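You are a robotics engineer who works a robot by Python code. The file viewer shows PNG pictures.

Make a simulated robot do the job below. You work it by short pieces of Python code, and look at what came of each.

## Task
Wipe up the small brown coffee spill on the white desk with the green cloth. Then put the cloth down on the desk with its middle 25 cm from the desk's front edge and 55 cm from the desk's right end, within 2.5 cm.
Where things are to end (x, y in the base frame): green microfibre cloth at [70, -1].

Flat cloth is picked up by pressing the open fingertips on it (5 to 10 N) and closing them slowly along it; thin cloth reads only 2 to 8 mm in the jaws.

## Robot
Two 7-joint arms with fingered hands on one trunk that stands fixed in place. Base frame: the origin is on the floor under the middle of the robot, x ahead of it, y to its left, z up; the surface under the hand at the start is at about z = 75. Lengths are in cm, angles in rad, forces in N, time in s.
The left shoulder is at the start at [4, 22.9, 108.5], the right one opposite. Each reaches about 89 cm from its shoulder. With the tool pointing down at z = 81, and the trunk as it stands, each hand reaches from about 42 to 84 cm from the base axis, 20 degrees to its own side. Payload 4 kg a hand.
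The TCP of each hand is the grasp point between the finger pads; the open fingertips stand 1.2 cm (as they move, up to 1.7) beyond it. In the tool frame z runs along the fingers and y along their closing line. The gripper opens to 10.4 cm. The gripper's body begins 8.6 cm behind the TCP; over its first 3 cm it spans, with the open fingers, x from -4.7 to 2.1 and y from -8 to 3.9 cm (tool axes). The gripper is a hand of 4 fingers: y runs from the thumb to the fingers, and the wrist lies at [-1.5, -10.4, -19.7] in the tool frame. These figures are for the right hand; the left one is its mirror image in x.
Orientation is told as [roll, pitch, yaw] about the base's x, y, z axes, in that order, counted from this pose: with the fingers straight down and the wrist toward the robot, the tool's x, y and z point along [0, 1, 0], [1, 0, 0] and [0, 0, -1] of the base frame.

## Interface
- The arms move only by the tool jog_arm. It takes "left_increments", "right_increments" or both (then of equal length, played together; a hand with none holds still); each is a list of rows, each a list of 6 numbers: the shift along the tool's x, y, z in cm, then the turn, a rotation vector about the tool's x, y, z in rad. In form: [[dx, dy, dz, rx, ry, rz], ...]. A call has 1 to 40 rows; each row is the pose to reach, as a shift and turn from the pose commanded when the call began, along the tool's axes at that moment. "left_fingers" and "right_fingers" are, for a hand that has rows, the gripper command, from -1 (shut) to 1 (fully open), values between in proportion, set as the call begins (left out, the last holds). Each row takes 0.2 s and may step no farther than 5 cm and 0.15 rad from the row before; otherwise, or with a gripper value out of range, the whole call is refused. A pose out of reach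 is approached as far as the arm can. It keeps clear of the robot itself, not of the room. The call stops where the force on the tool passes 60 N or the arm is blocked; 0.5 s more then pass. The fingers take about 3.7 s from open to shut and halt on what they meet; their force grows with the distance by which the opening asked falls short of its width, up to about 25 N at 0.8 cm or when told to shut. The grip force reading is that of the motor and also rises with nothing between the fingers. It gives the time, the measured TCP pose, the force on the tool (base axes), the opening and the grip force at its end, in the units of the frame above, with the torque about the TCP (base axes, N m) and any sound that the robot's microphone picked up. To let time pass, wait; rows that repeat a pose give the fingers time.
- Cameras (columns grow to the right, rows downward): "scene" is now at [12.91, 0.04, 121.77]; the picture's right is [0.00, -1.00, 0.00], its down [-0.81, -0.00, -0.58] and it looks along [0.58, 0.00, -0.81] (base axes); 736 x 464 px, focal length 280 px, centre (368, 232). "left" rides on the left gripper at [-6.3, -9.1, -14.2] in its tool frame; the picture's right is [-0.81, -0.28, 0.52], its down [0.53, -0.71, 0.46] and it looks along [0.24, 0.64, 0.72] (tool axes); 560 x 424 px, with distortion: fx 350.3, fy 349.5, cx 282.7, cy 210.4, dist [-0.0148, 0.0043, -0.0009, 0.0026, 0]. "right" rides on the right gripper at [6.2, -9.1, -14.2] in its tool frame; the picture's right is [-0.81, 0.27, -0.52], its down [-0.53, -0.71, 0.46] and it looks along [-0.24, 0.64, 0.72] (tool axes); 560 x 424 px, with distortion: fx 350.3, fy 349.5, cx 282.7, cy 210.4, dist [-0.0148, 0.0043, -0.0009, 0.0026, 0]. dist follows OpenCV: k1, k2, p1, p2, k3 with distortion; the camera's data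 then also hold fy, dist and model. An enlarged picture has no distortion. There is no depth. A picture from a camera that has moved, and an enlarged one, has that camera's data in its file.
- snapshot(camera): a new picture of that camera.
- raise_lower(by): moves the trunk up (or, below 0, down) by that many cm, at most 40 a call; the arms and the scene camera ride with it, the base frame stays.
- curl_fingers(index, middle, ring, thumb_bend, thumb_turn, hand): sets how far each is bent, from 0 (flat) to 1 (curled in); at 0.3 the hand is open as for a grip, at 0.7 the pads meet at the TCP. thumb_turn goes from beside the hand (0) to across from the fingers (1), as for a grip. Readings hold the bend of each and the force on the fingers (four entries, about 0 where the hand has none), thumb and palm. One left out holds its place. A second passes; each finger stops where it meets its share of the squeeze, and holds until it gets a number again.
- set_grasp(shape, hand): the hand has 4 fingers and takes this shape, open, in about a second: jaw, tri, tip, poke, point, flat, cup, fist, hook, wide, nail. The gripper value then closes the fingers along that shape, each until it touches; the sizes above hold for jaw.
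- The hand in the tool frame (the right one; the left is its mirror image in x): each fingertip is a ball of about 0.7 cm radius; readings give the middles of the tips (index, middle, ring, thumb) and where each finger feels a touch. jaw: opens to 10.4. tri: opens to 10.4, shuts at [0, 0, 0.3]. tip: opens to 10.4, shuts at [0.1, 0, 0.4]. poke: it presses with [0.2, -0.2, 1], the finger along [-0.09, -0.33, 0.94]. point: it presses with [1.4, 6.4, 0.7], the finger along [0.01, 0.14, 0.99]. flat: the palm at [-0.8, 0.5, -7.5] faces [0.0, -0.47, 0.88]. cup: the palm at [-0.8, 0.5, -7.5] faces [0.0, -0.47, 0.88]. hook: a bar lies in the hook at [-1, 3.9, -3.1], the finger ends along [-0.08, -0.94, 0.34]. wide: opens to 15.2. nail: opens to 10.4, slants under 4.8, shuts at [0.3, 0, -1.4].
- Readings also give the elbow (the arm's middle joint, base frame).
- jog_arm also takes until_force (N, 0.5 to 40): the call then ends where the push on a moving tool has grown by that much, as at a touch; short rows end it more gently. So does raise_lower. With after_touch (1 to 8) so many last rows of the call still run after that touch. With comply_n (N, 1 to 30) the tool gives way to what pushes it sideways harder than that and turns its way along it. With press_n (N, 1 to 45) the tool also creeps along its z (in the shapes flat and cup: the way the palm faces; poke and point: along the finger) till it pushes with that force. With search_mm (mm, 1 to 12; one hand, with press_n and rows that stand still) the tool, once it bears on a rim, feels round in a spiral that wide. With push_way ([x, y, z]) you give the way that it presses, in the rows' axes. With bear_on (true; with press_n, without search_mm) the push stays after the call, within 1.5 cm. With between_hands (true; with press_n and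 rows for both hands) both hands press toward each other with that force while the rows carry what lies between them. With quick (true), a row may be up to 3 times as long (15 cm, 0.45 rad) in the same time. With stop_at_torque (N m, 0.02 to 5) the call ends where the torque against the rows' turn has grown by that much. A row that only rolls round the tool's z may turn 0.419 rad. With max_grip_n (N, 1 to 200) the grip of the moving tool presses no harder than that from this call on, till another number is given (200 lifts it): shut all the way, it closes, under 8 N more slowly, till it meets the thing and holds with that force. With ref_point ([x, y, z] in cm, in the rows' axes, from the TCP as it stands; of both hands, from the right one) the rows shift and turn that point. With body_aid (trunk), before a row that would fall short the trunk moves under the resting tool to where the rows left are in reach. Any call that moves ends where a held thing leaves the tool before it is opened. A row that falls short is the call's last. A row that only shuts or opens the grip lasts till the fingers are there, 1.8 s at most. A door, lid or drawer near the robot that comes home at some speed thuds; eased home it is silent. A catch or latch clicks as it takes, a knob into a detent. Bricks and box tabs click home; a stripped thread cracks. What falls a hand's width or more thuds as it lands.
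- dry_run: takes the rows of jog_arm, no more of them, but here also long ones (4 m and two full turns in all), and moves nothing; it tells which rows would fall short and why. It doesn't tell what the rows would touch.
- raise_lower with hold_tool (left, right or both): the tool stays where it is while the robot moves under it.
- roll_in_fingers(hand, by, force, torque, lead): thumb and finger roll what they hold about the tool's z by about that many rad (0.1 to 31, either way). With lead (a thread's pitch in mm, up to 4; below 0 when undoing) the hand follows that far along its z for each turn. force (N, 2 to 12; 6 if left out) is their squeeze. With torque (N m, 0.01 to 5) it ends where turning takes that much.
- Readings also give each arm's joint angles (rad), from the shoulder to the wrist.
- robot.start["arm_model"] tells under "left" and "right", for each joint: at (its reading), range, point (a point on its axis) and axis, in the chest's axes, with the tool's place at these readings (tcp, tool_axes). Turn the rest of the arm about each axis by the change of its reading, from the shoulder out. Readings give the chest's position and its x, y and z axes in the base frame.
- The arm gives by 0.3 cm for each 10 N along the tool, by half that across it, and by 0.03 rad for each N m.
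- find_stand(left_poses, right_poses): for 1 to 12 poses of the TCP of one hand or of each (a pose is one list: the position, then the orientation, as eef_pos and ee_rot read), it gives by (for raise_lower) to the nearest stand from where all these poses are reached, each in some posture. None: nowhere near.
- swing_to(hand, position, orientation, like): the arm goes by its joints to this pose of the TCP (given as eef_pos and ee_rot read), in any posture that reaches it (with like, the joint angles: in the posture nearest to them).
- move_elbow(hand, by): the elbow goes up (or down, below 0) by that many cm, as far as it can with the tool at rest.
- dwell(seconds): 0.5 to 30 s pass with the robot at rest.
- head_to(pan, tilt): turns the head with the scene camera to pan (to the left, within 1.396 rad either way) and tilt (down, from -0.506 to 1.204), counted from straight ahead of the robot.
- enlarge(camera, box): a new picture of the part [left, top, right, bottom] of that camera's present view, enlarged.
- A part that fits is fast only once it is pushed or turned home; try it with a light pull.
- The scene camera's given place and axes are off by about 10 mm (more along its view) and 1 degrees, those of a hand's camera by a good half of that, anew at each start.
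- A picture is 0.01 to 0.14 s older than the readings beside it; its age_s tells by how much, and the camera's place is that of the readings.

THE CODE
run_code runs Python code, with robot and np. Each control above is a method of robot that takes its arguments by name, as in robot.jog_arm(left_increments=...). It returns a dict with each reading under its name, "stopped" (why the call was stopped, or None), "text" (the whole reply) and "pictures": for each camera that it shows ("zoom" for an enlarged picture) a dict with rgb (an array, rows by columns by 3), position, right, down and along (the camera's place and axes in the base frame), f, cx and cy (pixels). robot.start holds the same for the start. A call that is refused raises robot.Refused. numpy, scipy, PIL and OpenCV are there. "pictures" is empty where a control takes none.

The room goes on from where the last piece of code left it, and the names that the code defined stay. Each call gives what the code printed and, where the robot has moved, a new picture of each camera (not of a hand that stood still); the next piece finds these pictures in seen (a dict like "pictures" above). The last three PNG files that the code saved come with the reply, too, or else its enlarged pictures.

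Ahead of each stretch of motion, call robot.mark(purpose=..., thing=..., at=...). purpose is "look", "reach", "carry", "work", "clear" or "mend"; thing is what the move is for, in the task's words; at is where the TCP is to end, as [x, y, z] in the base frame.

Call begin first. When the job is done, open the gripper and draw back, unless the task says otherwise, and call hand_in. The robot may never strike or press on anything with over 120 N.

Request:
begin()

```text
The code runs in /workdir/runs/start0.
time_s: 0.0
left_eef_pos: [46.61, 38.21, 98.67]
left_ee_rot: [0.002, 0.003, -0.003]
left_force: [0.9, -0.2, -0.5]
left_wrist_torque: [0.0, 0.04, -0.02]
left_grip_width: 10.33
left_gripper_force: 0.0
left_shape: jaw
left_bend: [0.3, 0.3, 0.3, 0.3, 0.97]
left_finger forces: [0.1, 0.0, 0.0, 0.0, 0.0, 0.1]
left_fingertips: [[-0.62, 5.79, 0.36], [1.08, 5.93, 0.34], [2.8, 6.0, 0.02], [0.0, -5.95, 0.24]]
left_joint angles: [0.672, 1.257, -0.171, 2.164, 1.225, -1.623, 0.609]
left_elbow: [13.41, 55.54, 101.43]
right_eef_pos: [62.66, -0.64, 96.01]
right_ee_rot: [0.0, 0.001, 0.0]
right_force: [-0.3, -0.3, -0.5]
right_wrist_torque: [0.02, 0.01, -0.01]
right_grip_width: 10.35
right_gripper_force: 0.1
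right_shape: jaw
right_bend: [0.3, 0.3, 0.3, 0.3, 0.97]
right_finger forces: [0.0, 0.0, 0.1, 0.0, 0.0, 0.0]
right_fingertips: [[0.62, 5.84, 0.35], [-1.17, 5.87, 0.38], [-2.79, 5.84, 0.05], [-0.01, -5.86, 0.23]]
right_joint angles: [1.422, 0.25, -1.127, 1.541, 0.784, -1.686, 1.063]
right_elbow: [37.98, -28.51, 104.98]
trunk travel left (down, up): [-29.0, 21.7]
chest position: [1.56, 0.07, 108.43]
chest axes: [[0.9999, -0.0002, -0.0136], [0.0002, 1.0, 0.0], [0.0136, 0.0, 0.9999]]
head pan, tilt: [0.003, 0.935]
at 0 s; pictures: scene, right, left
```

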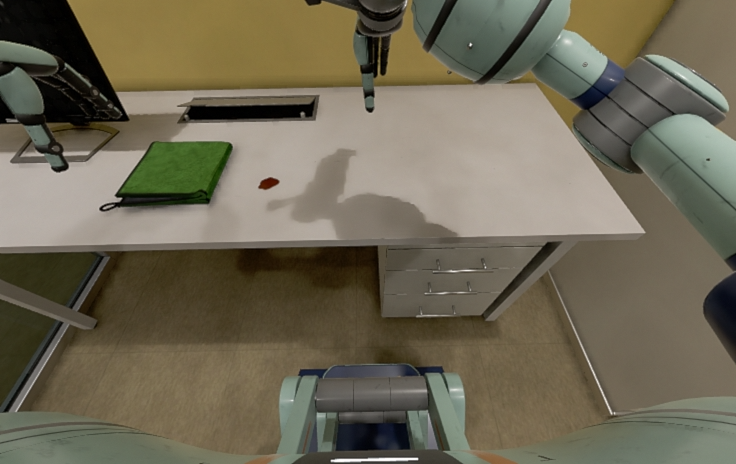

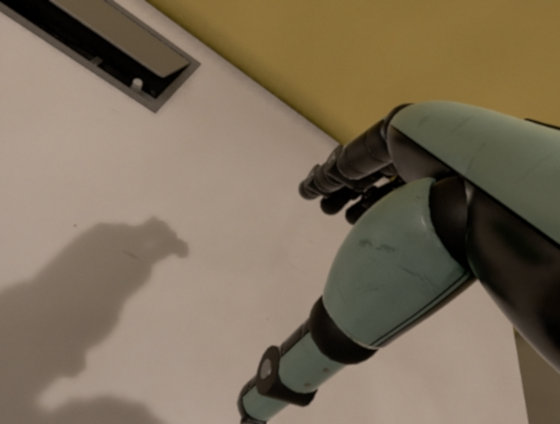

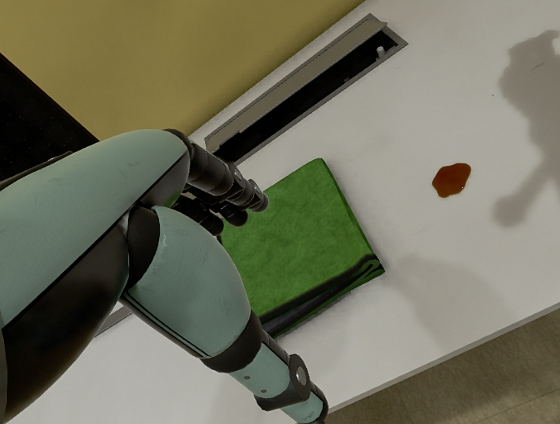

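```python
import numpy as np
from PIL import Image
S=robot.start
print(S.keys())
for k,p in S['pictures'].items():
    print(k,{a:(b if a!='rgb' else b.shape) for a,b in p.items()})
def ray(p,u,v):
    f=p['f']; fy=p.get('fy',f)
    x=(u-p['cx'])/f; y=(v-p['cy'])/fy
    if p.get('dist') is not None:
        import cv2
        K=np.array([[f,0,p['cx']],[0,fy,p['cy']],[0,0,1]])
        x,y=cv2.undistortPoints(np.array([[[u,v]]],float),K,np.array(p['dist'],float))[0,0]
    d=x*np.array(p['right'])+y*np.array(p['down'])+np.array(p['along'])
    return np.array(p['position'],float),d/np.linalg.norm(d)
def onz(p,u,v,z=75):
    o,d=ray(p,u,v); return o+d*(z-o[2])/d[2]
sc=S['pictures']['scene']
for n,uv in dict(spill=(268,183),c1=(153,141),c2=(232,142),c3=(209,203),c4=(116,197),fr=(644,233),br=(536,84),fl=(0,247),fm=(368,239)).items():
    print(n,onz(sc,*uv).round(1))
z1=robot.enlarge(camera='scene',box=[90,120,300,230])
z2=robot.enlarge(camera='left',box=[200,130,500,360])
print(z1['pictures'].keys())
print(S['arm_model'])
```

```text
dict_keys(['stopped', 'text', 'time_s', 'left_eef_pos', 'left_ee_rot', 'left_force', 'left_wrist_torque', 'left_grip_width', 'left_gripper_force', 'left_shape', 'left_bend', 'left_finger forces', 'left_fingertips', 'left_joint angles', 'left_elbow', 'right_eef_pos', 'right_ee_rot', 'right_force', 'right_wrist_torque', 'right_grip_width', 'right_gripper_force', 'right_shape', 'right_bend', 'right_finger forces', 'right_fingertips', 'right_joint angles', 'right_elbow', 'trunk travel left (down, up)', 'chest position', 'chest axes', 'head pan, tilt', 'pictures', 'arm_model'])
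scene {'position': array([1.2910e+01, 4.0000e-02, 1.2177e+02]), 'right': array([ 0.0032, -1.    ,  0.    ]), 'down': array([-0.8126, -0.0026, -0.5829]), 'along': array([ 0.5829,  0.0019, -0.8126]), 'f': 280.4, 'cx': 368.0, 'cy': 232.0, 'age_s': 0.124, 'rgb': (464, 736, 3)}
right {'position': array([ 53.59,   5.53, 110.07]), 'right': array([ 0.2763, -0.8098,  0.5176]), 'down': array([-0.713 , -0.5339, -0.4546]), 'along': array([ 0.6445, -0.2434, -0.7248]), 'f': 350.3, 'cx': 282.7, 'cy': 210.4, 'fy': 349.5, 'dist': array([-0.0148,  0.0043, -0.0009,  0.0026,  0.    ]), 'model': 'radial', 'age_s': 0.112, 'rgb': (424, 560, 3)}
left {'position': array([ 37.63,  31.88, 112.76]), 'right': array([-0.2807, -0.8069, -0.5197]), 'down': array([-0.7125,  0.538 , -0.4506]), 'along': array([ 0.6431,  0.2438, -0.726 ]), 'f': 350.3, 'cx': 282.7, 'cy': 210.4, 'fy': 349.5, 'dist': array([-0.0148,  0.0043, -0.0009,  0.0026,  0.    ]), 'model': 'radial', 'age_s': 0.101, 'rgb': (424, 560, 3)}
spill [60.5 23.7 75. ]
c1 [76.2 57.8 75. ]
c2 [75.9 36.5 75. ]
c3 [54.3 35.4 75. ]
c4 [56. 57. 75.]
fr [ 46.4 -56.4  75. ]
br [106.8 -55.2  75. ]
fl [42.6 72.9 75. ]
fm [44.7  0.1 75. ]
dict_keys(['zoom'])
{'left': {'at': [0.67213, 1.25629, -0.17034, 2.16491, 1.2247, -1.62385, 0.60912], 'range': [[-1.15192, 2.96706], [-0.40143, 2.56563], [-2.56563, 2.56563], [0.03491, 2.51327], [-2.86234, 2.86234], [-2.00713, 2.00713], [-3.00197, 3.00197]], 'point': [[2.53, 15.79, 0.07], [2.53, 22.89, 0.07], [4.55, 32.71, -2.4], [11.9, 55.49, -6.66], [20.0, 51.98, -0.88], [33.02, 39.63, 10.87], [36.44, 39.64, 6.55]], 'axis': [[0.0, -1.0, 0.0], [0.774, 0.0, 0.6332], [-0.1958, -0.951, 0.2394], [0.4622, -0.3048, -0.8328], [-0.6071, 0.5758, -0.5476], [-0.4513, -0.8171, -0.3587], [-0.6209, -0.0013, 0.7839]], 'slides': [False,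 False, False, False, False, False, False], 'tcp': [43.93, 38.18, -8.61], 'tool_axes': [[0.0034, 1.0, 0.0043], [0.9997, -0.0035, 0.0241], [0.0241, 0.0042, -0.9997]]}, 'right': {'at': [1.42262, 0.24923, -1.12713, 1.54147, 0.78295, -1.68669, 1.06203], 'range': [[-1.15192, 2.96706], [-0.40143, 2.56563], [-2.56563, 2.56563], [0.03491, 2.51327], [-2.86234, 2.86234], [-2.00713, 2.00713], [-3.00197, 3.00197]], 'point': [[2.53, -15.8, 0.07], [2.53, -22.89, 0.07], [12.45, -25.44, -1.28], [36.46, -28.73, -3.21], [42.45, -20.8, 0.31], [49.02, -2.18, 8.72], [52.45, -2.19, 4.42]], 'axis': [[0.0, -1.0, 0.0], [-0.1342, 0.0, -0.991], [0.9604, -0.2466, -0.13], [0.0163, -0.4161, 0.9092], [0.3064, 0.8676, 0.3916], [0.6828, -0.487, 0.5446], [0.6233, -0.0005, -0.782]], 'slides': [False, False, False, False, False, False, False], 'tcp': [60.0, -0.7, -10.72], 'tool_axes': [[0.0002, 1.0, -0.0005], [0.9996, -0.0002, 0.0272], [0.0272, -0.0005, -0.9996]]}}
at 0 s; pictures: 002_zoom.png, 003_zoom.png
```

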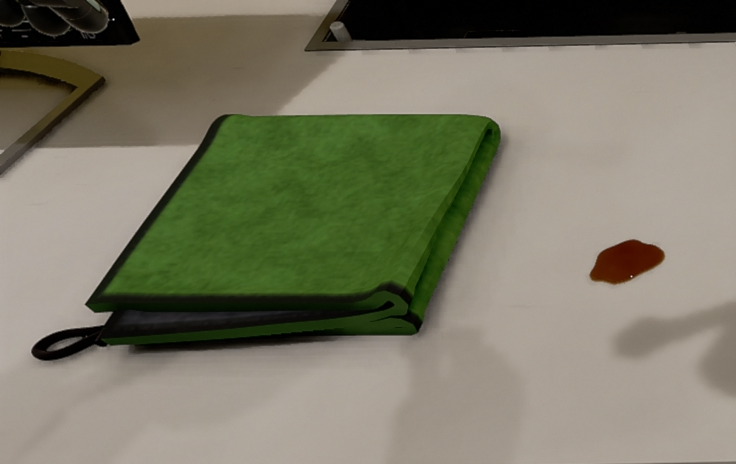

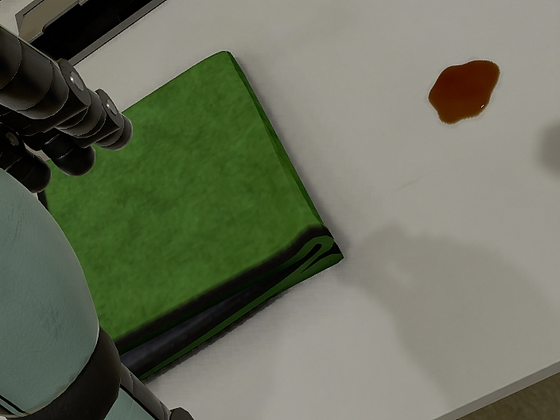

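```python
a=robot.enlarge(camera='scene',box=[95,165,220,225])['pictures']['zoom']
b=robot.enlarge(camera='left',box=[300,220,400,300])['pictures']['zoom']
c=robot.enlarge(camera='left',box=[230,260,350,360])['pictures']['zoom']
def tri(p1,uv1,p2,uv2):
    o1,d1=ray(p1,*uv1);o2,d2=ray(p2,*uv2)
    t=np.linalg.lstsq(np.c_[d1,-d2],o2-o1,rcond=None)[0]
    A=o1+d1*t[0];B=o2+d2*t[1]
    return ((A+B)/2).round(2),np.linalg.norm(A-B).round(2)
Z1=z1['pictures']['zoom'];Z2=z2['pictures']['zoom']
print({k:v for k,v in Z2.items() if k!='rgb'})
print('spill',tri(Z1,(627,261),Z2,(465,91)), onz(Z1,627,261),onz(Z2,465,91))
print('glint',tri(Z1,(632,275),Z2,(484,106)))
print('near right bottom',tri(Z1,(418,331),Z2,(343,259)),onz(Z1,418,331),onz(Z2,343,259))
print('near right top',tri(Z1,(395,285),Z2,(318,228)))
print('far right top',tri(Z1,(490,117),Z2,(227,52)))
L=S['pictures']['left']
print('tray corner',tri(sc,(316,121),L,(408,45)),onz(sc,316,121),onz(L,408,45))
R=S['pictures']['right']
print('tray corner',tri(sc,(316,121),R,(156,112)),tri(L,(408,45),R,(156,112)),onz(R,156,112))
print('edge L',onz(L,330,412),onz(L,559,303))
```

```text
{'position': array([ 37.63,  31.88, 112.76]), 'right': array([-0.2807, -0.8069, -0.5197]), 'down': array([-0.7125,  0.538 , -0.4506]), 'along': array([ 0.6431,  0.2438, -0.726 ]), 'f': 635.3, 'cx': 158.0, 'cy': 146.3, 'age_s': 0.101}
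spill (array([61.19, 23.88, 74.14]), np.float64(0.21)) [60.44878296 23.4303135  75.        ] [60.55680064 24.1117751  75.        ]
glint (array([59.92, 23.46, 73.83]), np.float64(0.62))
near right bottom (array([55.22, 36.14, 73.91]), np.float64(0.13)) [54.18904151 35.34059382 75.        ] [54.78737312 35.99294376 75.        ]
near right top (array([56.06, 36.2 , 77.39]), np.float64(0.33))
far right top (array([73.71, 35.76, 76.68]), np.float64(0.22))
tray corner (array([86.17, 15.36, 74.44]), np.float64(0.3)) [85.57352002 15.18212532 75.        ] [85.23869188 15.6789868  75.        ]
tray corner (array([89.12, 15.54, 72.69]), np.float64(0.75)) (array([88.2 , 14.87, 73.11]), np.float64(0.76)) [86.90810408 14.56229146 75.        ]
edge L [44.48486697 47.84634378 75.        ] [44.5714947 24.3533438 75.       ]
at 0 s; pictures: 004_zoom.png, 005_zoom.png, 006_zoom.png
```

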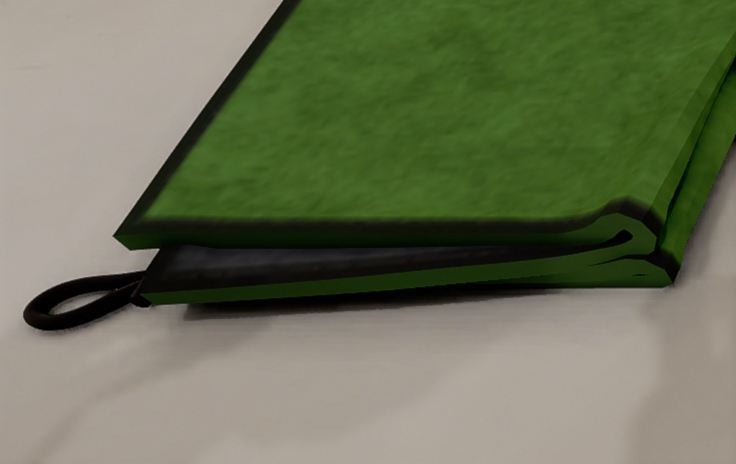

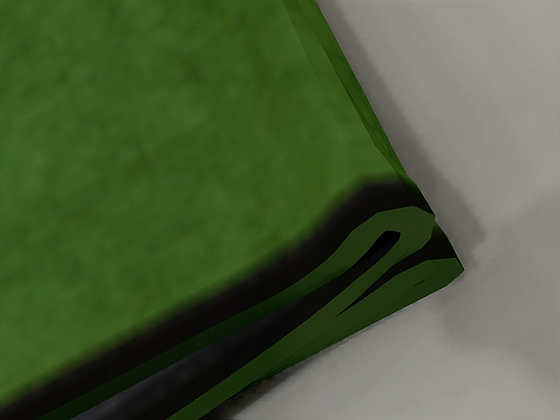

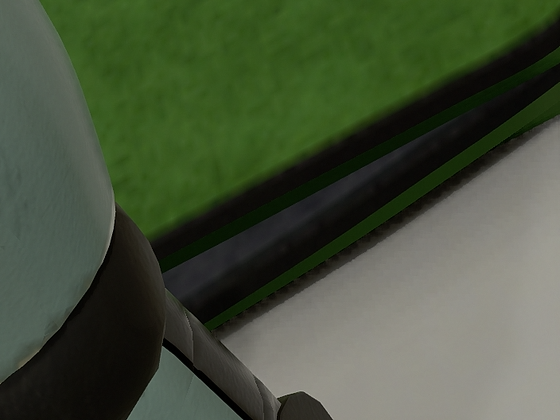

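```python
from scipy.spatial.transform import Rotation as Rot
o,d1=ray(L,0,55);_,d2=ray(L,100,138);n=np.cross(d1,d2)
for uv in [(128,120),(81,0)]:
    o2,d=ray(sc,*uv);t=n@(o-o2)/(n@d);print('monitor edge',(o2+t*d).round(1))
print('stand',onz(sc,118,131,74.5),onz(sc,85,161,74.5))
for nme,uv in dict(nl=(86,304),nr=(408,292),fr=(497,120),fl=(220,116)).items():
    print(nme,onz(Z1,*uv,76.7).round(1))
print('bottom',onz(Z1,104,344,74.8),onz(Z1,418,333,74.1))
print('L far right',onz(Z2,229,52,77.0),'near right',onz(Z2,333,238,77.0), onz(Z2,110,345,77))
R0=np.array([[0,1,0],[1,0,0],[0,0,-1.]]).T
def Rtool(rpy): return Rot.from_euler('xyz',rpy).as_matrix()@R0
cmd={'left':[np.array(S['left_eef_pos'],float),np.array(S['left_ee_rot'],float)],'right':[np.array(S['right_eef_pos'],float),np.array(S['right_ee_rot'],float)]}
def rows(h,poses):
    p0,r0=cmd[h];Rm=Rtool(r0);out=[]
    for p,r in poses:
        out.append(list(Rm.T@(np.array(p,float)-p0))+list(Rot.from_matrix(Rm.T@Rtool(r)).as_rotvec()))
    return [[float(x) for x in r] for r in out]
Z=[0,0,0]
lp=[([64.5,45.5,82],Z),([64.5,45.5,76.5],Z),([64.5,45.5,83],Z),([61,24,83],Z),([61,24,76.5],Z),([70,-1,84],Z),([70,-1,76.5],Z),([60,10,95],Z)]
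rp=[([50,-34,98],Z)]*len(lp)
print(robot.dry_run(left_increments=rows('left',lp),right_increments=rows('right',rp))['text'])
e=robot.enlarge(camera='scene',box=[0,0,240,180])
e2=robot.enlarge(camera='scene',box=[500,70,700,260])
```

```text
monitor edge [65.9 50.3 87.8]
monitor edge [ 83.9  58.3 103. ]
stand [81.36661576 70.19674544 74.5       ] [68.7400446  71.96323327 74.5       ]
nl [54.9 55.5 76.7]
nr [55.9 35.8 76.7]
fr [73.2 35.1 76.7]
fl [73.6 55.6 76.7]
bottom [53.2182987  54.86201362 74.8       ] [54.81264045 35.96294842 74.1       ]
L far right [73.40456347 35.55797788 77.        ] near right [55.35063146 35.67675018 77.        ] [56.70375843 52.31778232 77.        ]
every row is in reach
left fingertips at the last pose, as now bent (base frame): [[65.6, 9.4, 94.6], [65.7, 11.1, 94.5], [65.8, 12.8, 94.9], [53.9, 10.0, 94.7]]
right fingertips at the last pose, as now bent (base frame): [[55.6, -33.5, 97.8], [55.7, -35.2, 97.7], [55.7, -36.9, 98.1], [43.9, -34.1, 97.9]]
at 0 s; pictures: scene, 008_zoom.png, 009_zoom.png
```

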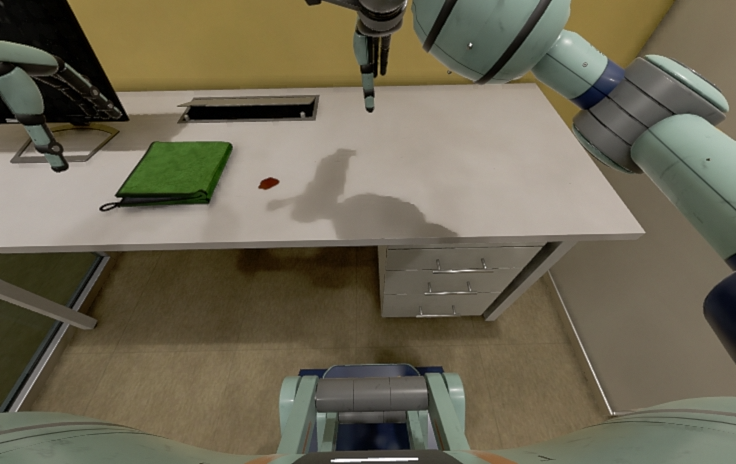

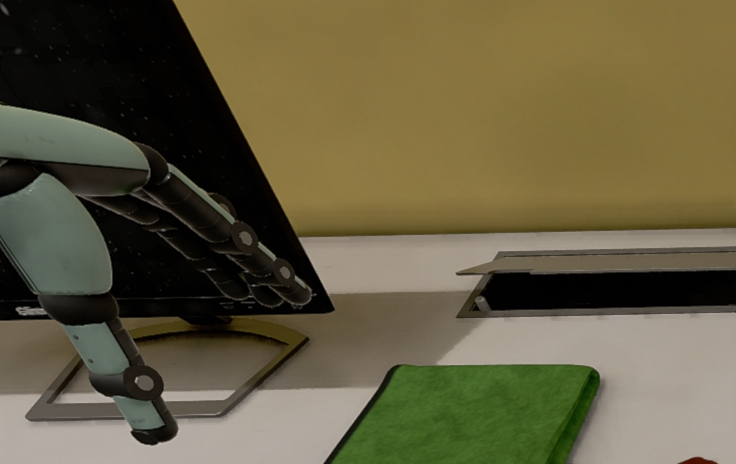

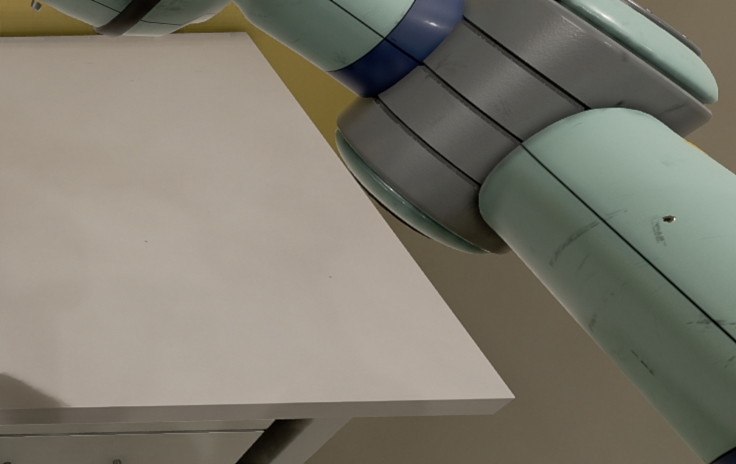

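```python
def ease(n):
    t=np.arange(1,n+1)/n
    return (1-np.cos(np.pi*t))/2
def bez(P,n):
    P=[np.array(p,float) for p in P]
    from math import comb
    s=np.linspace(0,1,400);m=len(P)-1
    C=sum(comb(m,i)*((1-s)**(m-i)*s**i)[:,None]*P[i] for i in range(m+1))
    l=np.r_[0,np.cumsum(np.linalg.norm(np.diff(C,axis=0),axis=1))]
    return [np.array([np.interp(e*l[-1],l,C[:,k]) for k in range(3)]) for e in ease(n)]
def show(r,h='left'):
    print('t',r['time_s'],'stopped',r['stopped'])
    for k in ['eef_pos','ee_rot','force','wrist_torque','grip_width','gripper_force','finger forces','fingertips','elbow']:
        print(' ',k,r.get(h+'_'+k))
n=11
lp=[(p,Z) for p in bez([cmd['left'][0],[62,44.2,91],[64.8,45.1,81.0]],n)]
rp=[(p,Z) for p in bez([cmd['right'][0],[52,-29,98]],n)]
robot.mark(purpose='reach',thing='green cloth',at=[64.8,45.1,77])
r=robot.jog_arm(left_increments=rows('left',lp),right_increments=rows('right',rp),left_fingers=1)
cmd['left']=[lp[-1][0],np.array(Z,float)];cmd['right']=[rp[-1][0],np.array(Z,float)]
print(r['text'])
```

```text
time_s: 3.5
left_eef_pos: [64.72, 45.2, 80.78]
left_ee_rot: [0.004, 0.005, -0.005]
left_force: [-0.4, 0.4, 0.1]
left_wrist_torque: [0.03, -0.02, 0.01]
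left_grip_width: 10.39
left_gripper_force: 0.1
left_shape: jaw
left_bend: [0.3, 0.3, 0.3, 0.3, 0.97]
left_finger forces: [0.1, 0.0, 0.0, 0.0, 0.0, 0.0]
left_fingertips: [[-0.62, 5.79, 0.36], [1.08, 5.93, 0.34], [2.8, 6.0, 0.02], [0.0, -5.95, 0.24]]
left_joint angles: [0.777, 0.867, -0.457, 1.375, 0.895, -1.218, 0.134]
left_elbow: [22.65, 48.25, 93.83]
right_eef_pos: [51.8, -29.16, 98.06]
right_ee_rot: [-0.002, 0.003, 0.0]
right_force: [-0.5, 0.3, -1.2]
right_wrist_torque: [0.01, 0.0, -0.04]
right_grip_width: 10.35
right_gripper_force: 0.1
right_shape: jaw
right_bend: [0.3, 0.3, 0.3, 0.3, 0.97]
right_finger forces: [0.0, 0.0, 0.0, 0.0, 0.0, 0.1]
right_fingertips: [[0.62, 5.84, 0.35], [-1.17, 5.87, 0.38], [-2.79, 5.84, 0.05], [-0.01, -5.86, 0.23]]
right_joint angles: [1.216, 1.089, -0.819, 2.108, 1.122, -1.614, 0.841]
right_elbow: [21.54, -52.56, 103.88]
left joints allow a turn about the tool's z of: [1.047, -2.094]
right joints allow a turn about the tool's z of: [2.443, -3.491]
trunk travel left (down, up): [-29.0, 21.7]
chest position: [1.54, 0.07, 108.42]
chest axes: [[0.9999, -0.0001, -0.0134], [0.0001, 1.0, -0.0001], [0.0134, 0.0001, 0.9999]]
head pan, tilt: [0.003, 0.935]
at 3 s; pictures: scene, right, left
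```

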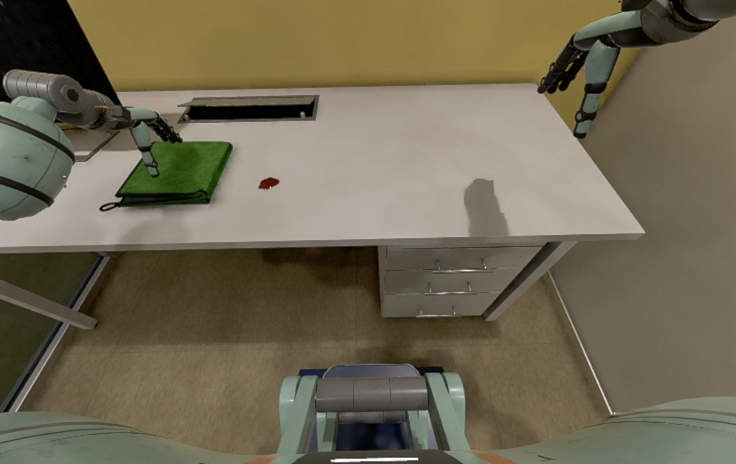

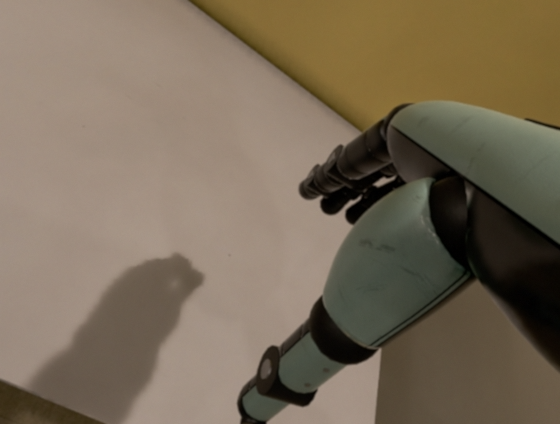

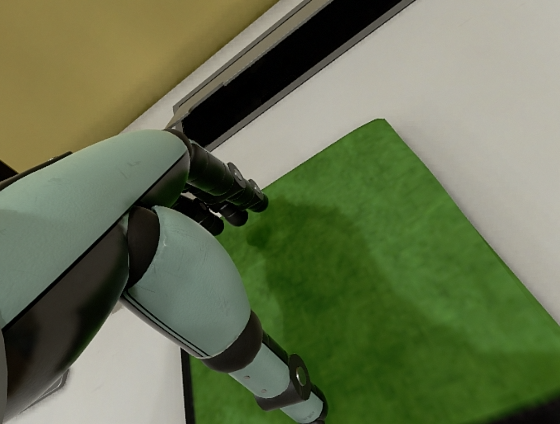

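```python
L1=seen['left'];sc1=seen['scene']
print('far right top',tri(L1,(380,119),Z2,(227,52)))
for uv in [(380,119),(265,190),(559,325),(559,400),(500,420),(186,360),(187,420)]:
    print(uv,onz(L1,*uv,77.2).round(1))
print('tray left corner', tri(L1,(173,107),L,(206,139)))
ref=robot.enlarge(camera='scene',box=[200,140,340,228])['pictures']['zoom']
im=ref['rgb'].astype(int)
m=(im[...,0]-im[...,2]>40)&(im[...,0]-im[...,1]>30)
v,u=np.nonzero(m);P=np.array([onz(ref,a,b,74.6) for a,b in zip(u,v)])
print('spill',P.min(0),P.max(0),P.mean(0))
im=Z2['rgb'].astype(int)
m=(im[...,0]-im[...,2]>40)&(im[...,0]-im[...,1]>30)
v,u=np.nonzero(m);P=np.array([onz(Z2,a,b,74.6) for a,b in zip(u,v)])
print('spill',P.min(0),P.max(0),P.mean(0))
R1=seen['right']
print('right cam edges',[onz(R1,*uv,74.8).round(1) for uv in [(0,380),(108,423),(380,349),(377,423)]])
```

```text
far right top (array([74.91, 35.83, 75.82]), np.float64(0.28))
(380, 119) [73.7 36.  77.2]
(265, 190) [74.4 45.7 77.2]
(559, 325) [58.4 35.9 77.2]
(559, 400) [56.2 37.6 77.2]
(500, 420) [56.3 39.8 77.2]
(186, 360) [65.4 55.1 77.2]
(187, 420) [61.9 55.6 77.2]
tray left corner (array([97.39, 53.79, 76.24]), np.float64(0.12))
spill [58.8042235  21.23351234 74.6       ] [62.91888248 25.84831912 74.6       ] [60.82609973 23.71610554 74.6       ]
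spill [59.01202134 21.64992984 74.6       ] [63.01271642 26.18909362 74.6       ] [60.97902062 24.04628954 74.6       ]
right cam edges [array([ 44.6, -18.7,  74.8]), array([ 44.8, -27.8,  74.8]), array([ 64.3, -56.6,  74.8]), array([ 55. , -57.3,  74.8])]
at 3 s; pictures: 013_zoom.png
```

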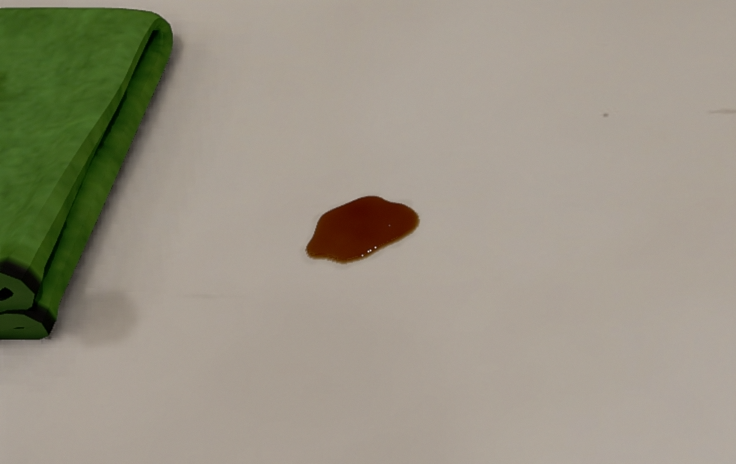

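```python
robot.mark(purpose='reach',thing='green cloth',at=[64.8,45.1,77])
r=robot.jog_arm(left_increments=[[0,0,float(d),0,0,0] for d in np.r_[np.arange(0.5,2.6,0.5),np.arange(2.8,5.6,0.3)]],until_force=5)
show(r)
```

```text
t 6.4 stopped stopped in row 12 (left hand): the force on the tool changed by as much as was asked; the commanded pose now lies on the row's line, as far along as the tool got
  eef_pos [64.57, 45.16, 77.38]
  ee_rot [0.007, -0.003, -0.006]
  force [-0.1, 0.9, 3.3]
  wrist_torque [0.03, -0.06, -0.01]
  grip_width 10.39
  gripper_force 0.1
  finger forces [0.0, 0.0, 0.0, 0.1, 0.0, 0.0]
  fingertips [[-0.62, 5.79, 0.36], [1.08, 5.93, 0.34], [2.8, 6.0, 0.02], [0.0, -5.95, 0.24]]
  elbow [21.89, 47.74, 92.77]
at 6 s; pictures: scene, left
```

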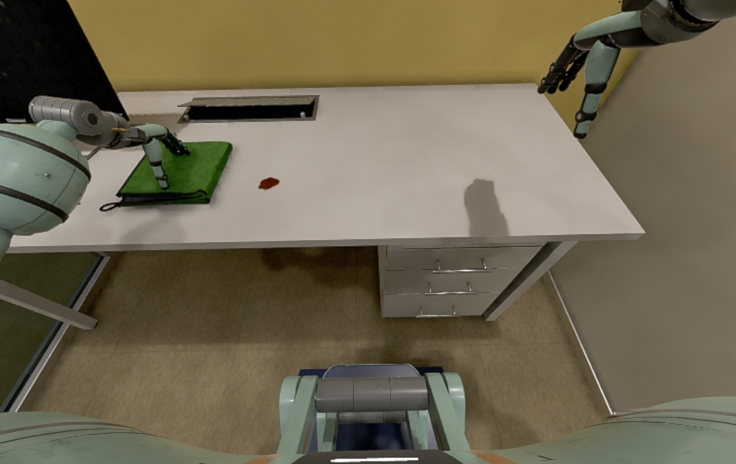

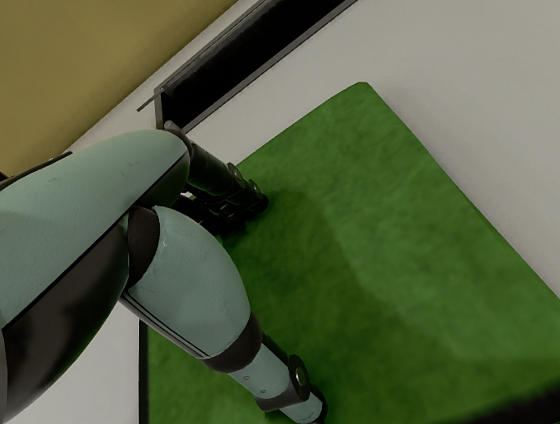

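```python
r=robot.jog_arm(left_increments=[[0]*6]*3,press_n=7)
show(r)
r=robot.jog_arm(left_increments=[[0]*6]*12,press_n=7,left_fingers=-1)
print(r['text'])
e=robot.enlarge(camera='scene',box=[90,105,290,230])
```

```text
t 10.1 stopped None
  eef_pos [64.72, 45.14, 77.1]
  ee_rot [0.007, -0.004, -0.006]
  force [-0.2, 0.5, 5.0]
  wrist_torque [0.03, -0.1, -0.01]
  grip_width 9.87
  gripper_force 0.0
  finger forces [0.0, 0.1, 0.1, 0.0, 0.1, 0.0]
  fingertips [[-0.62, 5.79, 0.36], [1.08, 5.93, 0.34], [2.77, 5.99, 0.03], [-0.03, -5.94, 0.23]]
  elbow [21.23, 48.02, 92.27]
time_s: 18.0
left_eef_pos: [64.65, 45.02, 77.35]
left_ee_rot: [0.006, -0.009, -0.011]
left_force: [0.6, -1.1, 7.6]
left_mean force: [1.17, -0.24, 7.25]
left_wrist_torque: [0.01, -0.12, -0.14]
left_grip_width: 2.43
left_gripper_force: 25.0
left_shape: jaw
left_bend: [0.52, 0.57, 0.59, 0.62, 1.0]
left_finger forces: [0.0, 0.0, 0.0, 0.1, 0.0, 0.0]
left_fingertips: [[-0.62, 3.02, 0.35], [1.23, 2.33, 0.6], [2.83, 2.2, 0.07], [-0.26, -0.72, 0.15]]
left_joint angles: [0.716, 0.85, -0.456, 1.349, 0.878, -1.131, 0.117]
left_elbow: [21.62, 47.82, 92.29]
right_eef_pos: [51.76, -29.31, 98.05]
right_ee_rot: [0.0, 0.001, 0.0]
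right_force: [-0.2, -0.9, -0.1]
right_mean force: [-0.1, -0.11, 0.07]
right_wrist_torque: [0.01, 0.04, 0.0]
right_grip_width: 10.35
right_gripper_force: 0.1
right_shape: jaw
right_bend: [0.3, 0.3, 0.3, 0.3, 0.97]
right_finger forces: [0.0, 0.0, 0.0, 0.0, 0.0, 0.0]
right_fingertips: [[0.62, 5.84, 0.35], [-1.17, 5.87, 0.38], [-2.79, 5.84, 0.05], [-0.01, -5.86, 0.23]]
right_joint angles: [1.216, 1.089, -0.817, 2.11, 1.122, -1.614, 0.841]
right_elbow: [21.54, -52.56, 103.88]
left joints allow a turn about the tool's z of: [1.047, -1.92]
trunk travel left (down, up): [-29.0, 21.7]
chest position: [1.34, -0.06, 108.45]
chest axes: [[0.9999, 0.0, -0.0128], [0.0, 1.0, 0.0006], [0.0128, -0.0006, 0.9999]]
head pan, tilt: [0.003, 0.935]
at 18 s; pictures: scene, left, 018_zoom.png
```

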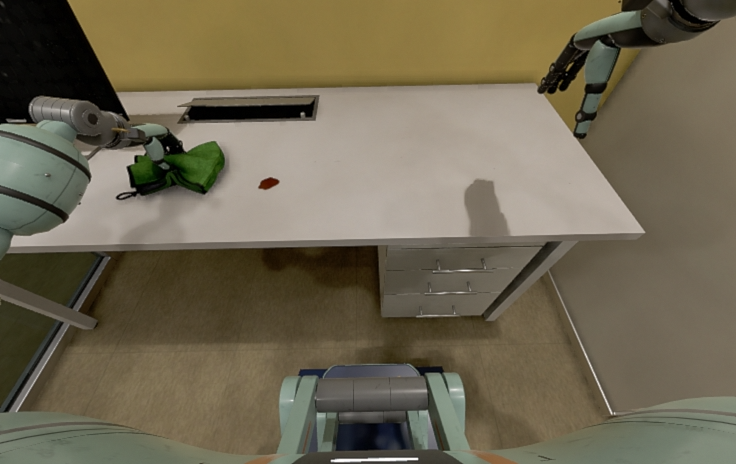

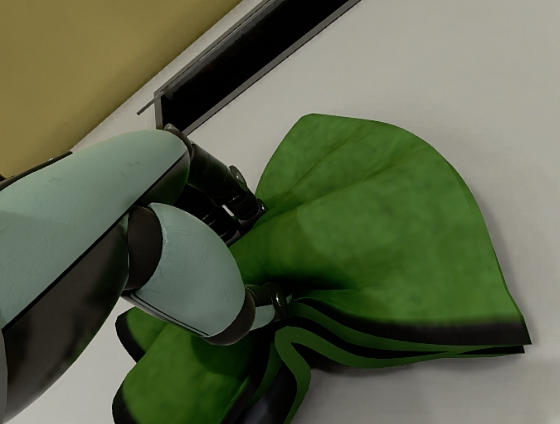

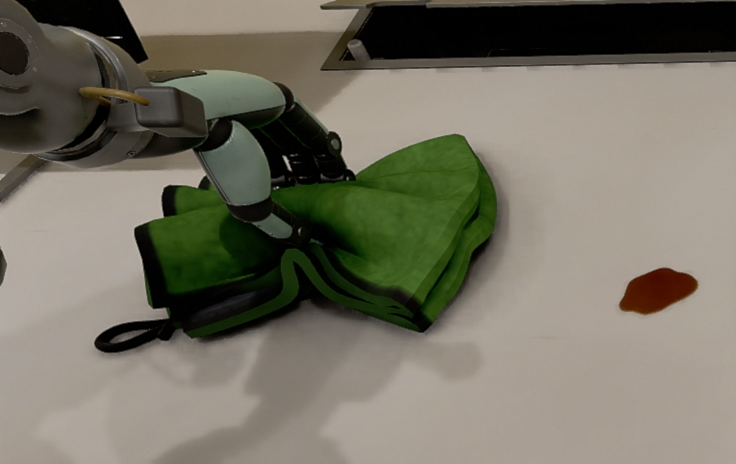

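```python
cmd['left']=[np.array([64.7,45.05,77.2]),np.array(Z,float)]
lp=[(p,Z) for p in bez([cmd['left'][0],[64.7,45,87],[64.7,33,86.5],[65,23.3,83]],11)]
robot.mark(purpose='carry',thing='green cloth',at=[65,23.3,77.5])
r=robot.jog_arm(left_increments=rows('left',lp))
cmd['left']=[lp[-1][0],np.array(Z,float)]
show(r)
e=robot.enlarge(camera='scene',box=[160,85,360,210])
```

```text
t 20.8 stopped None
  eef_pos [64.87, 23.52, 82.72]
  ee_rot [0.0, 0.002, -0.002]
  force [0.6, 0.7, -0.4]
  wrist_torque [-0.04, 0.03, -0.11]
  grip_width 1.72
  gripper_force 25.2
  finger forces [0.0, 0.1, 0.1, 0.1, 0.1, 0.0]
  fingertips [[-0.49, 2.91, 0.41], [1.23, 2.17, 0.71], [2.7, 1.96, -0.16], [-0.19, -0.78, 0.15]]
  elbow [28.39, 40.2, 90.67]
at 21 s; pictures: scene, left, 021_zoom.png
```

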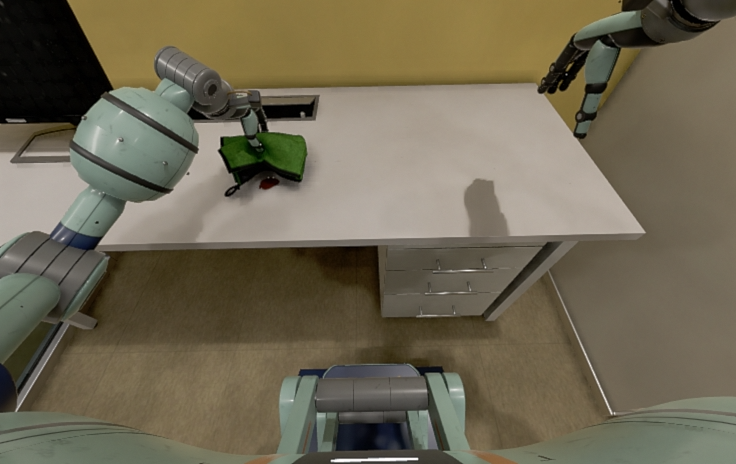

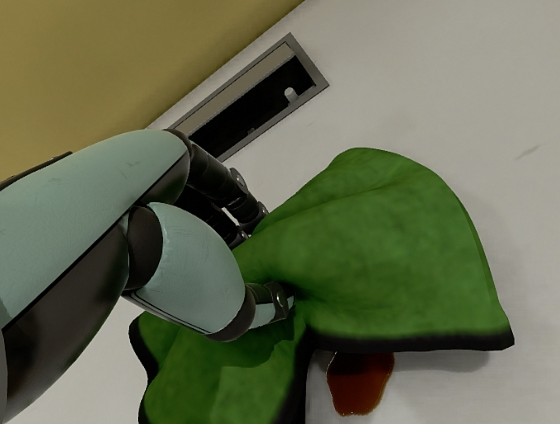

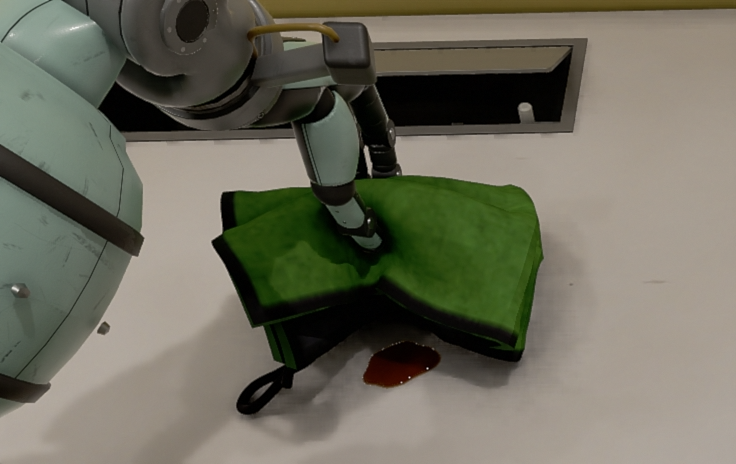

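```python
robot.mark(purpose='work',thing='coffee spill',at=[65,23.3,77.4])
r=robot.jog_arm(left_increments=[[0,0,float(d),0,0,0] for d in np.r_[np.arange(0.5,4.6,0.5),np.arange(4.8,6.4,0.3)]],until_force=6)
show(r)
e=robot.enlarge(camera='scene',box=[160,95,360,220])
```

```text
t 24.1 stopped stopped in row 12 (left hand): the force on the tool changed by as much as was asked; the commanded pose now lies on the row's line, as far along as the tool got
  eef_pos [65.03, 23.29, 78.03]
  ee_rot [0.001, -0.003, -0.001]
  force [0.4, -0.1, 2.9]
  wrist_torque [0.01, 0.0, -0.12]
  grip_width 1.73
  gripper_force 24.7
  finger forces [0.1, 0.0, 0.1, 0.0, 0.0, 0.1]
  fingertips [[-0.49, 2.91, 0.41], [1.23, 2.17, 0.71], [2.83, 1.9, -0.03], [-0.19, -0.78, 0.15]]
  elbow [26.86, 40.01, 89.32]
at 24 s; pictures: scene, left, 024_zoom.png
```

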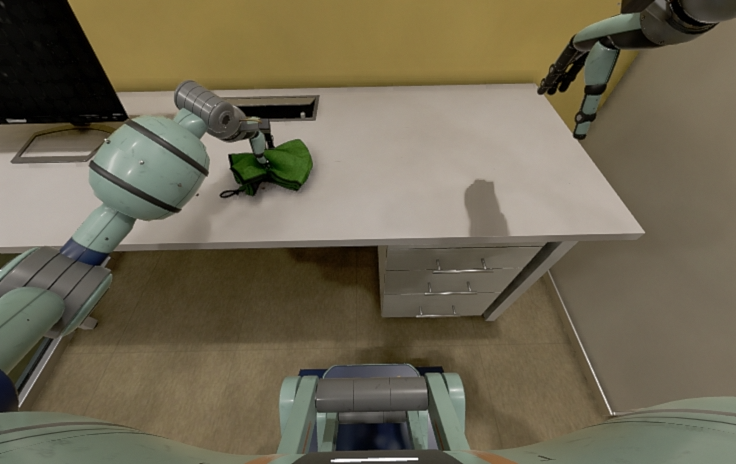

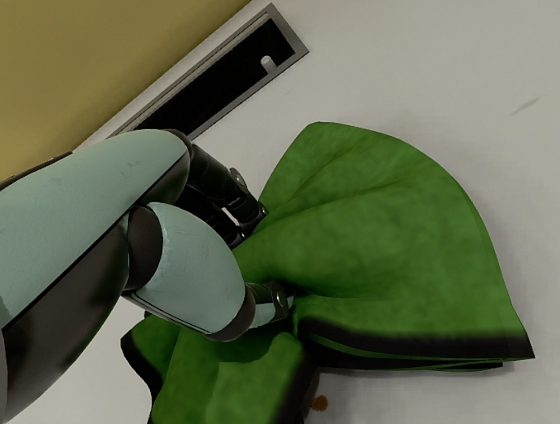

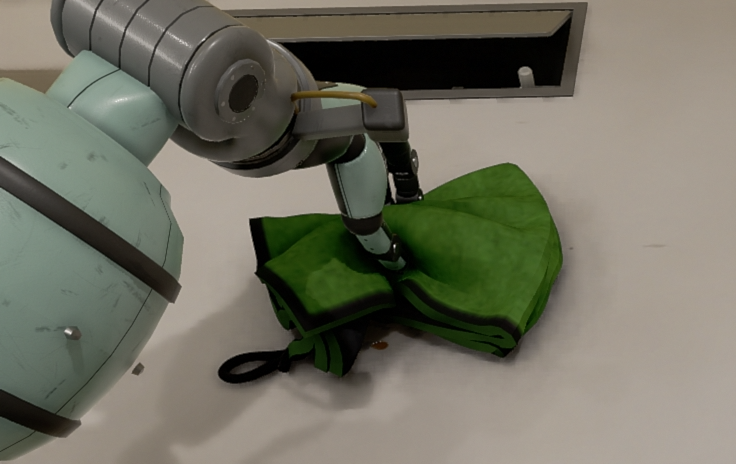

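```python
th=np.linspace(0,3*np.pi,300)
C=np.c_[60.5+4.5*np.cos(th),23.3-1.6*np.sin(th)]
s=np.linspace(0,1,100)[1:,None]
B=(1-s)**3*C[-1]+3*(1-s)**2*s*np.array([56,24.6])+3*(1-s)*s**2*np.array([64,24.0])+s**3*np.array([69.5,21.5])
C=np.r_[C,B]
l=np.r_[0,np.cumsum(np.linalg.norm(np.diff(C,axis=0),axis=1))]
n=30
w=np.minimum(np.minimum(np.arange(1,n+1)/4,np.arange(n,0,-1)/3),1);e_=np.cumsum(w)/w.sum()*l[-1]
pts=np.c_[np.interp(e_,l,C[:,0]),np.interp(e_,l,C[:,1])]
inc=[[float(p[1]-23.3),float(p[0]-65),0,0,0,0] for p in pts]
robot.mark(purpose='work',thing='coffee spill',at=[69.5,21.5,77.6])
r=robot.jog_arm(left_increments=inc,press_n=7)
show(r)
e=robot.enlarge(camera='scene',box=[200,120,360,220])
```

```text
t 31.0 stopped None
  eef_pos [69.29, 21.57, 77.91]
  ee_rot [0.003, -0.003, -0.001]
  force [-1.6, 1.1, 5.9]
  wrist_torque [0.07, 0.01, -0.11]
  grip_width 1.73
  gripper_force 25.5
  finger forces [0.1, 0.0, 0.0, 0.1, 0.0, 0.1]
  fingertips [[-0.5, 2.66, 0.47], [1.23, 2.17, 0.71], [2.83, 1.9, -0.03], [-0.19, -0.78, 0.15]]
  elbow [30.03, 36.25, 89.87]
at 31 s; pictures: scene, left, 027_zoom.png
```

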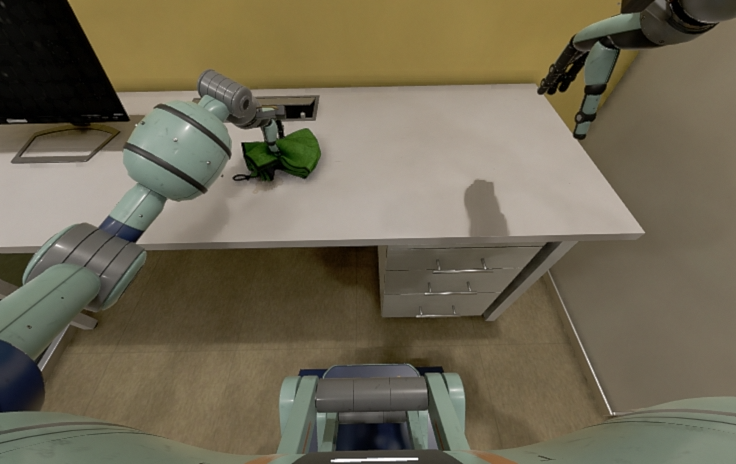

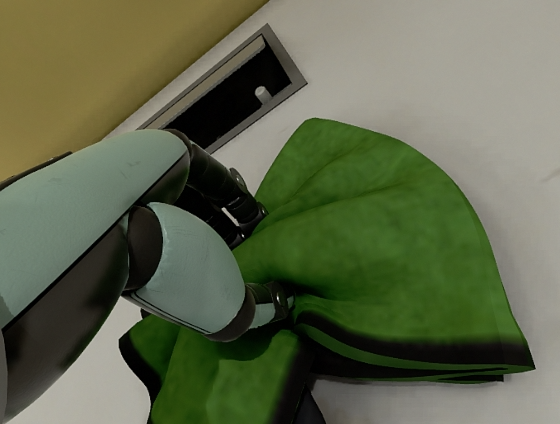

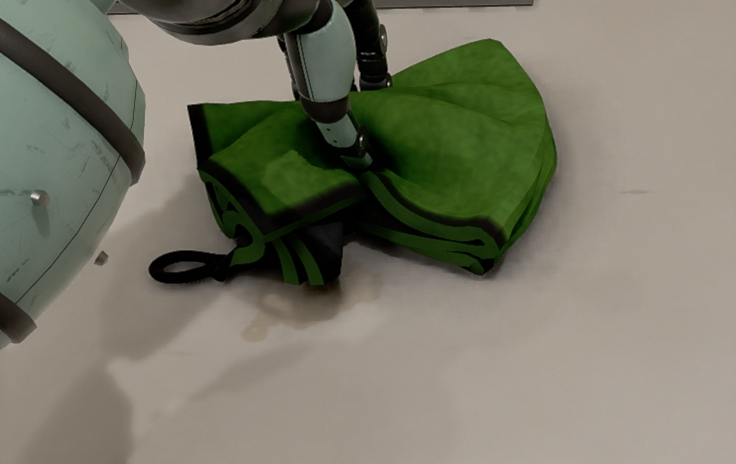

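```python
e=robot.enlarge(camera='scene',box=[225,158,315,215])['pictures']['zoom']
im=e['rgb'].astype(float)
from scipy.ndimage import gaussian_filter
def brown(im,s=2):
    im=im.astype(float)
    r_=gaussian_filter(im[...,0],s);b_=gaussian_filter(im[...,2],s)
    return (r_-b_)/(r_+b_+1)
bm=brown(im);bg=np.median(bm[330:,:]);print(bg,bm[240:300,250:450].max())
vis=np.clip((bm-bg)*2500+60,0,255).astype(np.uint8)
Image.fromarray(np.r_[e['rgb'],np.repeat(vis[...,None],3,2)]).save('rest.png')
E1=e
```

```text
0.070480605721522 0.12129348234687841
at 34 s; pictures: rest.png
```

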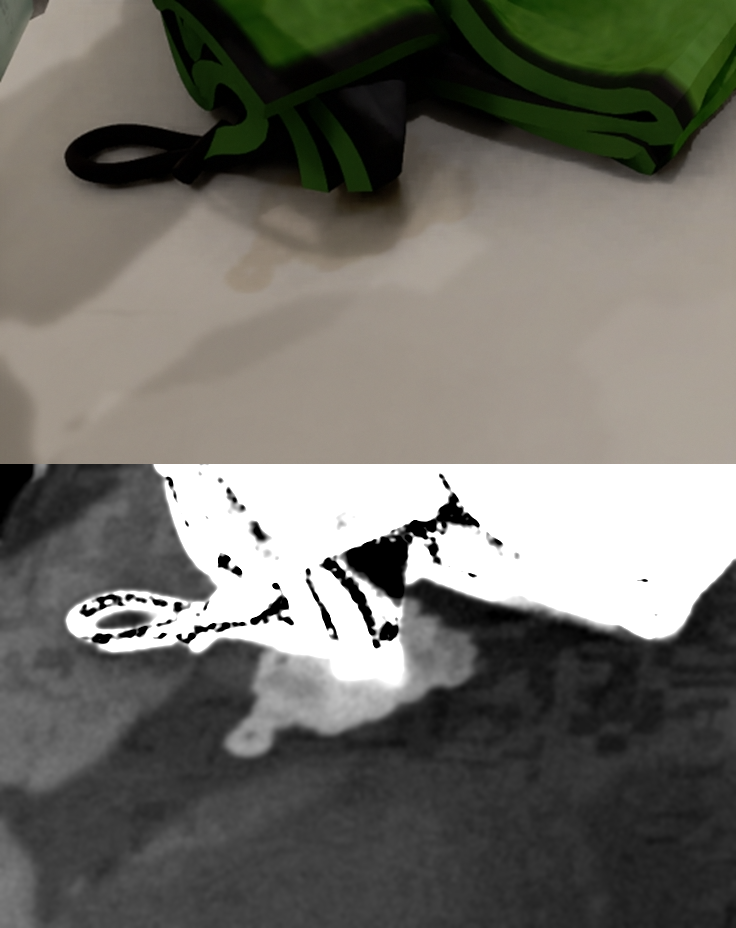

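```python
print([onz(E1,*uv,74.6).round(1) for uv in [(228,280),(250,292),(475,190),(420,140),(260,190)]])
def resample(C,step):
    l=np.r_[0,np.cumsum(np.linalg.norm(np.diff(C,axis=0),axis=1))]
    n=min(40,int(l[-1]/step)+3)
    w=np.minimum(np.minimum(np.arange(1,n+1)/3,np.arange(n,0,-1)/3),1);e_=np.cumsum(w)/w.sum()*l[-1]
    return np.c_[np.interp(e_,l,C[:,0]),np.interp(e_,l,C[:,1])]
from scipy.interpolate import CubicSpline
W=np.array([[69.5,21.5],[61,19.8],[55.5,22],[60,25],[64.5,23.5],[60,22],[54.5,25],[60,28],[64.5,26.5],[60,24.5],[54.5,27],[61,29],[72,24]])
tt=np.r_[0,np.cumsum(np.linalg.norm(np.diff(W,axis=0),axis=1))]
C=CubicSpline(tt,W,bc_type='natural')(np.linspace(0,tt[-1],600))
pts=resample(C,2.2);print(len(pts),np.linalg.norm(np.diff(pts,axis=0),axis=1).max(),pts.min(0),pts.max(0))
inc=[[float(p[1]-W[0,1]),float(p[0]-W[0,0]),0,0,0,0] for p in pts]
robot.mark(purpose='work',thing='coffee spill',at=[72,24,77.7])
r=robot.jog_arm(left_increments=inc,press_n=10)
show(r)
def look(name='rest.png',box=[225,158,315,215]):
    e=robot.enlarge(camera='scene',box=box)['pictures']['zoom']
    bm=brown(e['rgb']);bg=np.median(bm[330:,:]);print(bg,bm[240:300,250:450].max())
    vis=np.clip((bm-bg)*2500+60,0,255).astype(np.uint8)
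    Image.fromarray(np.r_[e['rgb'],np.repeat(vis[...,None],3,2)]).save(name)
    return e
E2=look()
```

```text
[array([57.9, 26.8, 74.6]), array([57.5, 26.1, 74.6]), array([61.6, 20.4, 74.6]), array([63.7, 22.5, 74.6]), array([61.5, 26.7, 74.6])]
39 2.172445102459206 [54.50005884 19.79576738] [72.         28.98936013]
t 42.2 stopped None
  eef_pos [71.95, 24.14, 77.74]
  ee_rot [0.003, -0.005, -0.001]
  force [-1.7, 1.7, 9.9]
  wrist_torque [0.1, -0.04, -0.1]
  grip_width 1.73
  gripper_force 25.1
  finger forces [0.0, 0.0, 0.1, 0.0, 0.0, 0.1]
  fingertips [[-0.5, 2.66, 0.47], [1.17, 2.02, 0.69], [2.78, 1.82, -0.1], [-0.19, -0.78, 0.15]]
  elbow [30.88, 35.29, 90.91]
0.07057296202088337 0.0982617303045435
at 42 s; pictures: scene, left, rest.png
```

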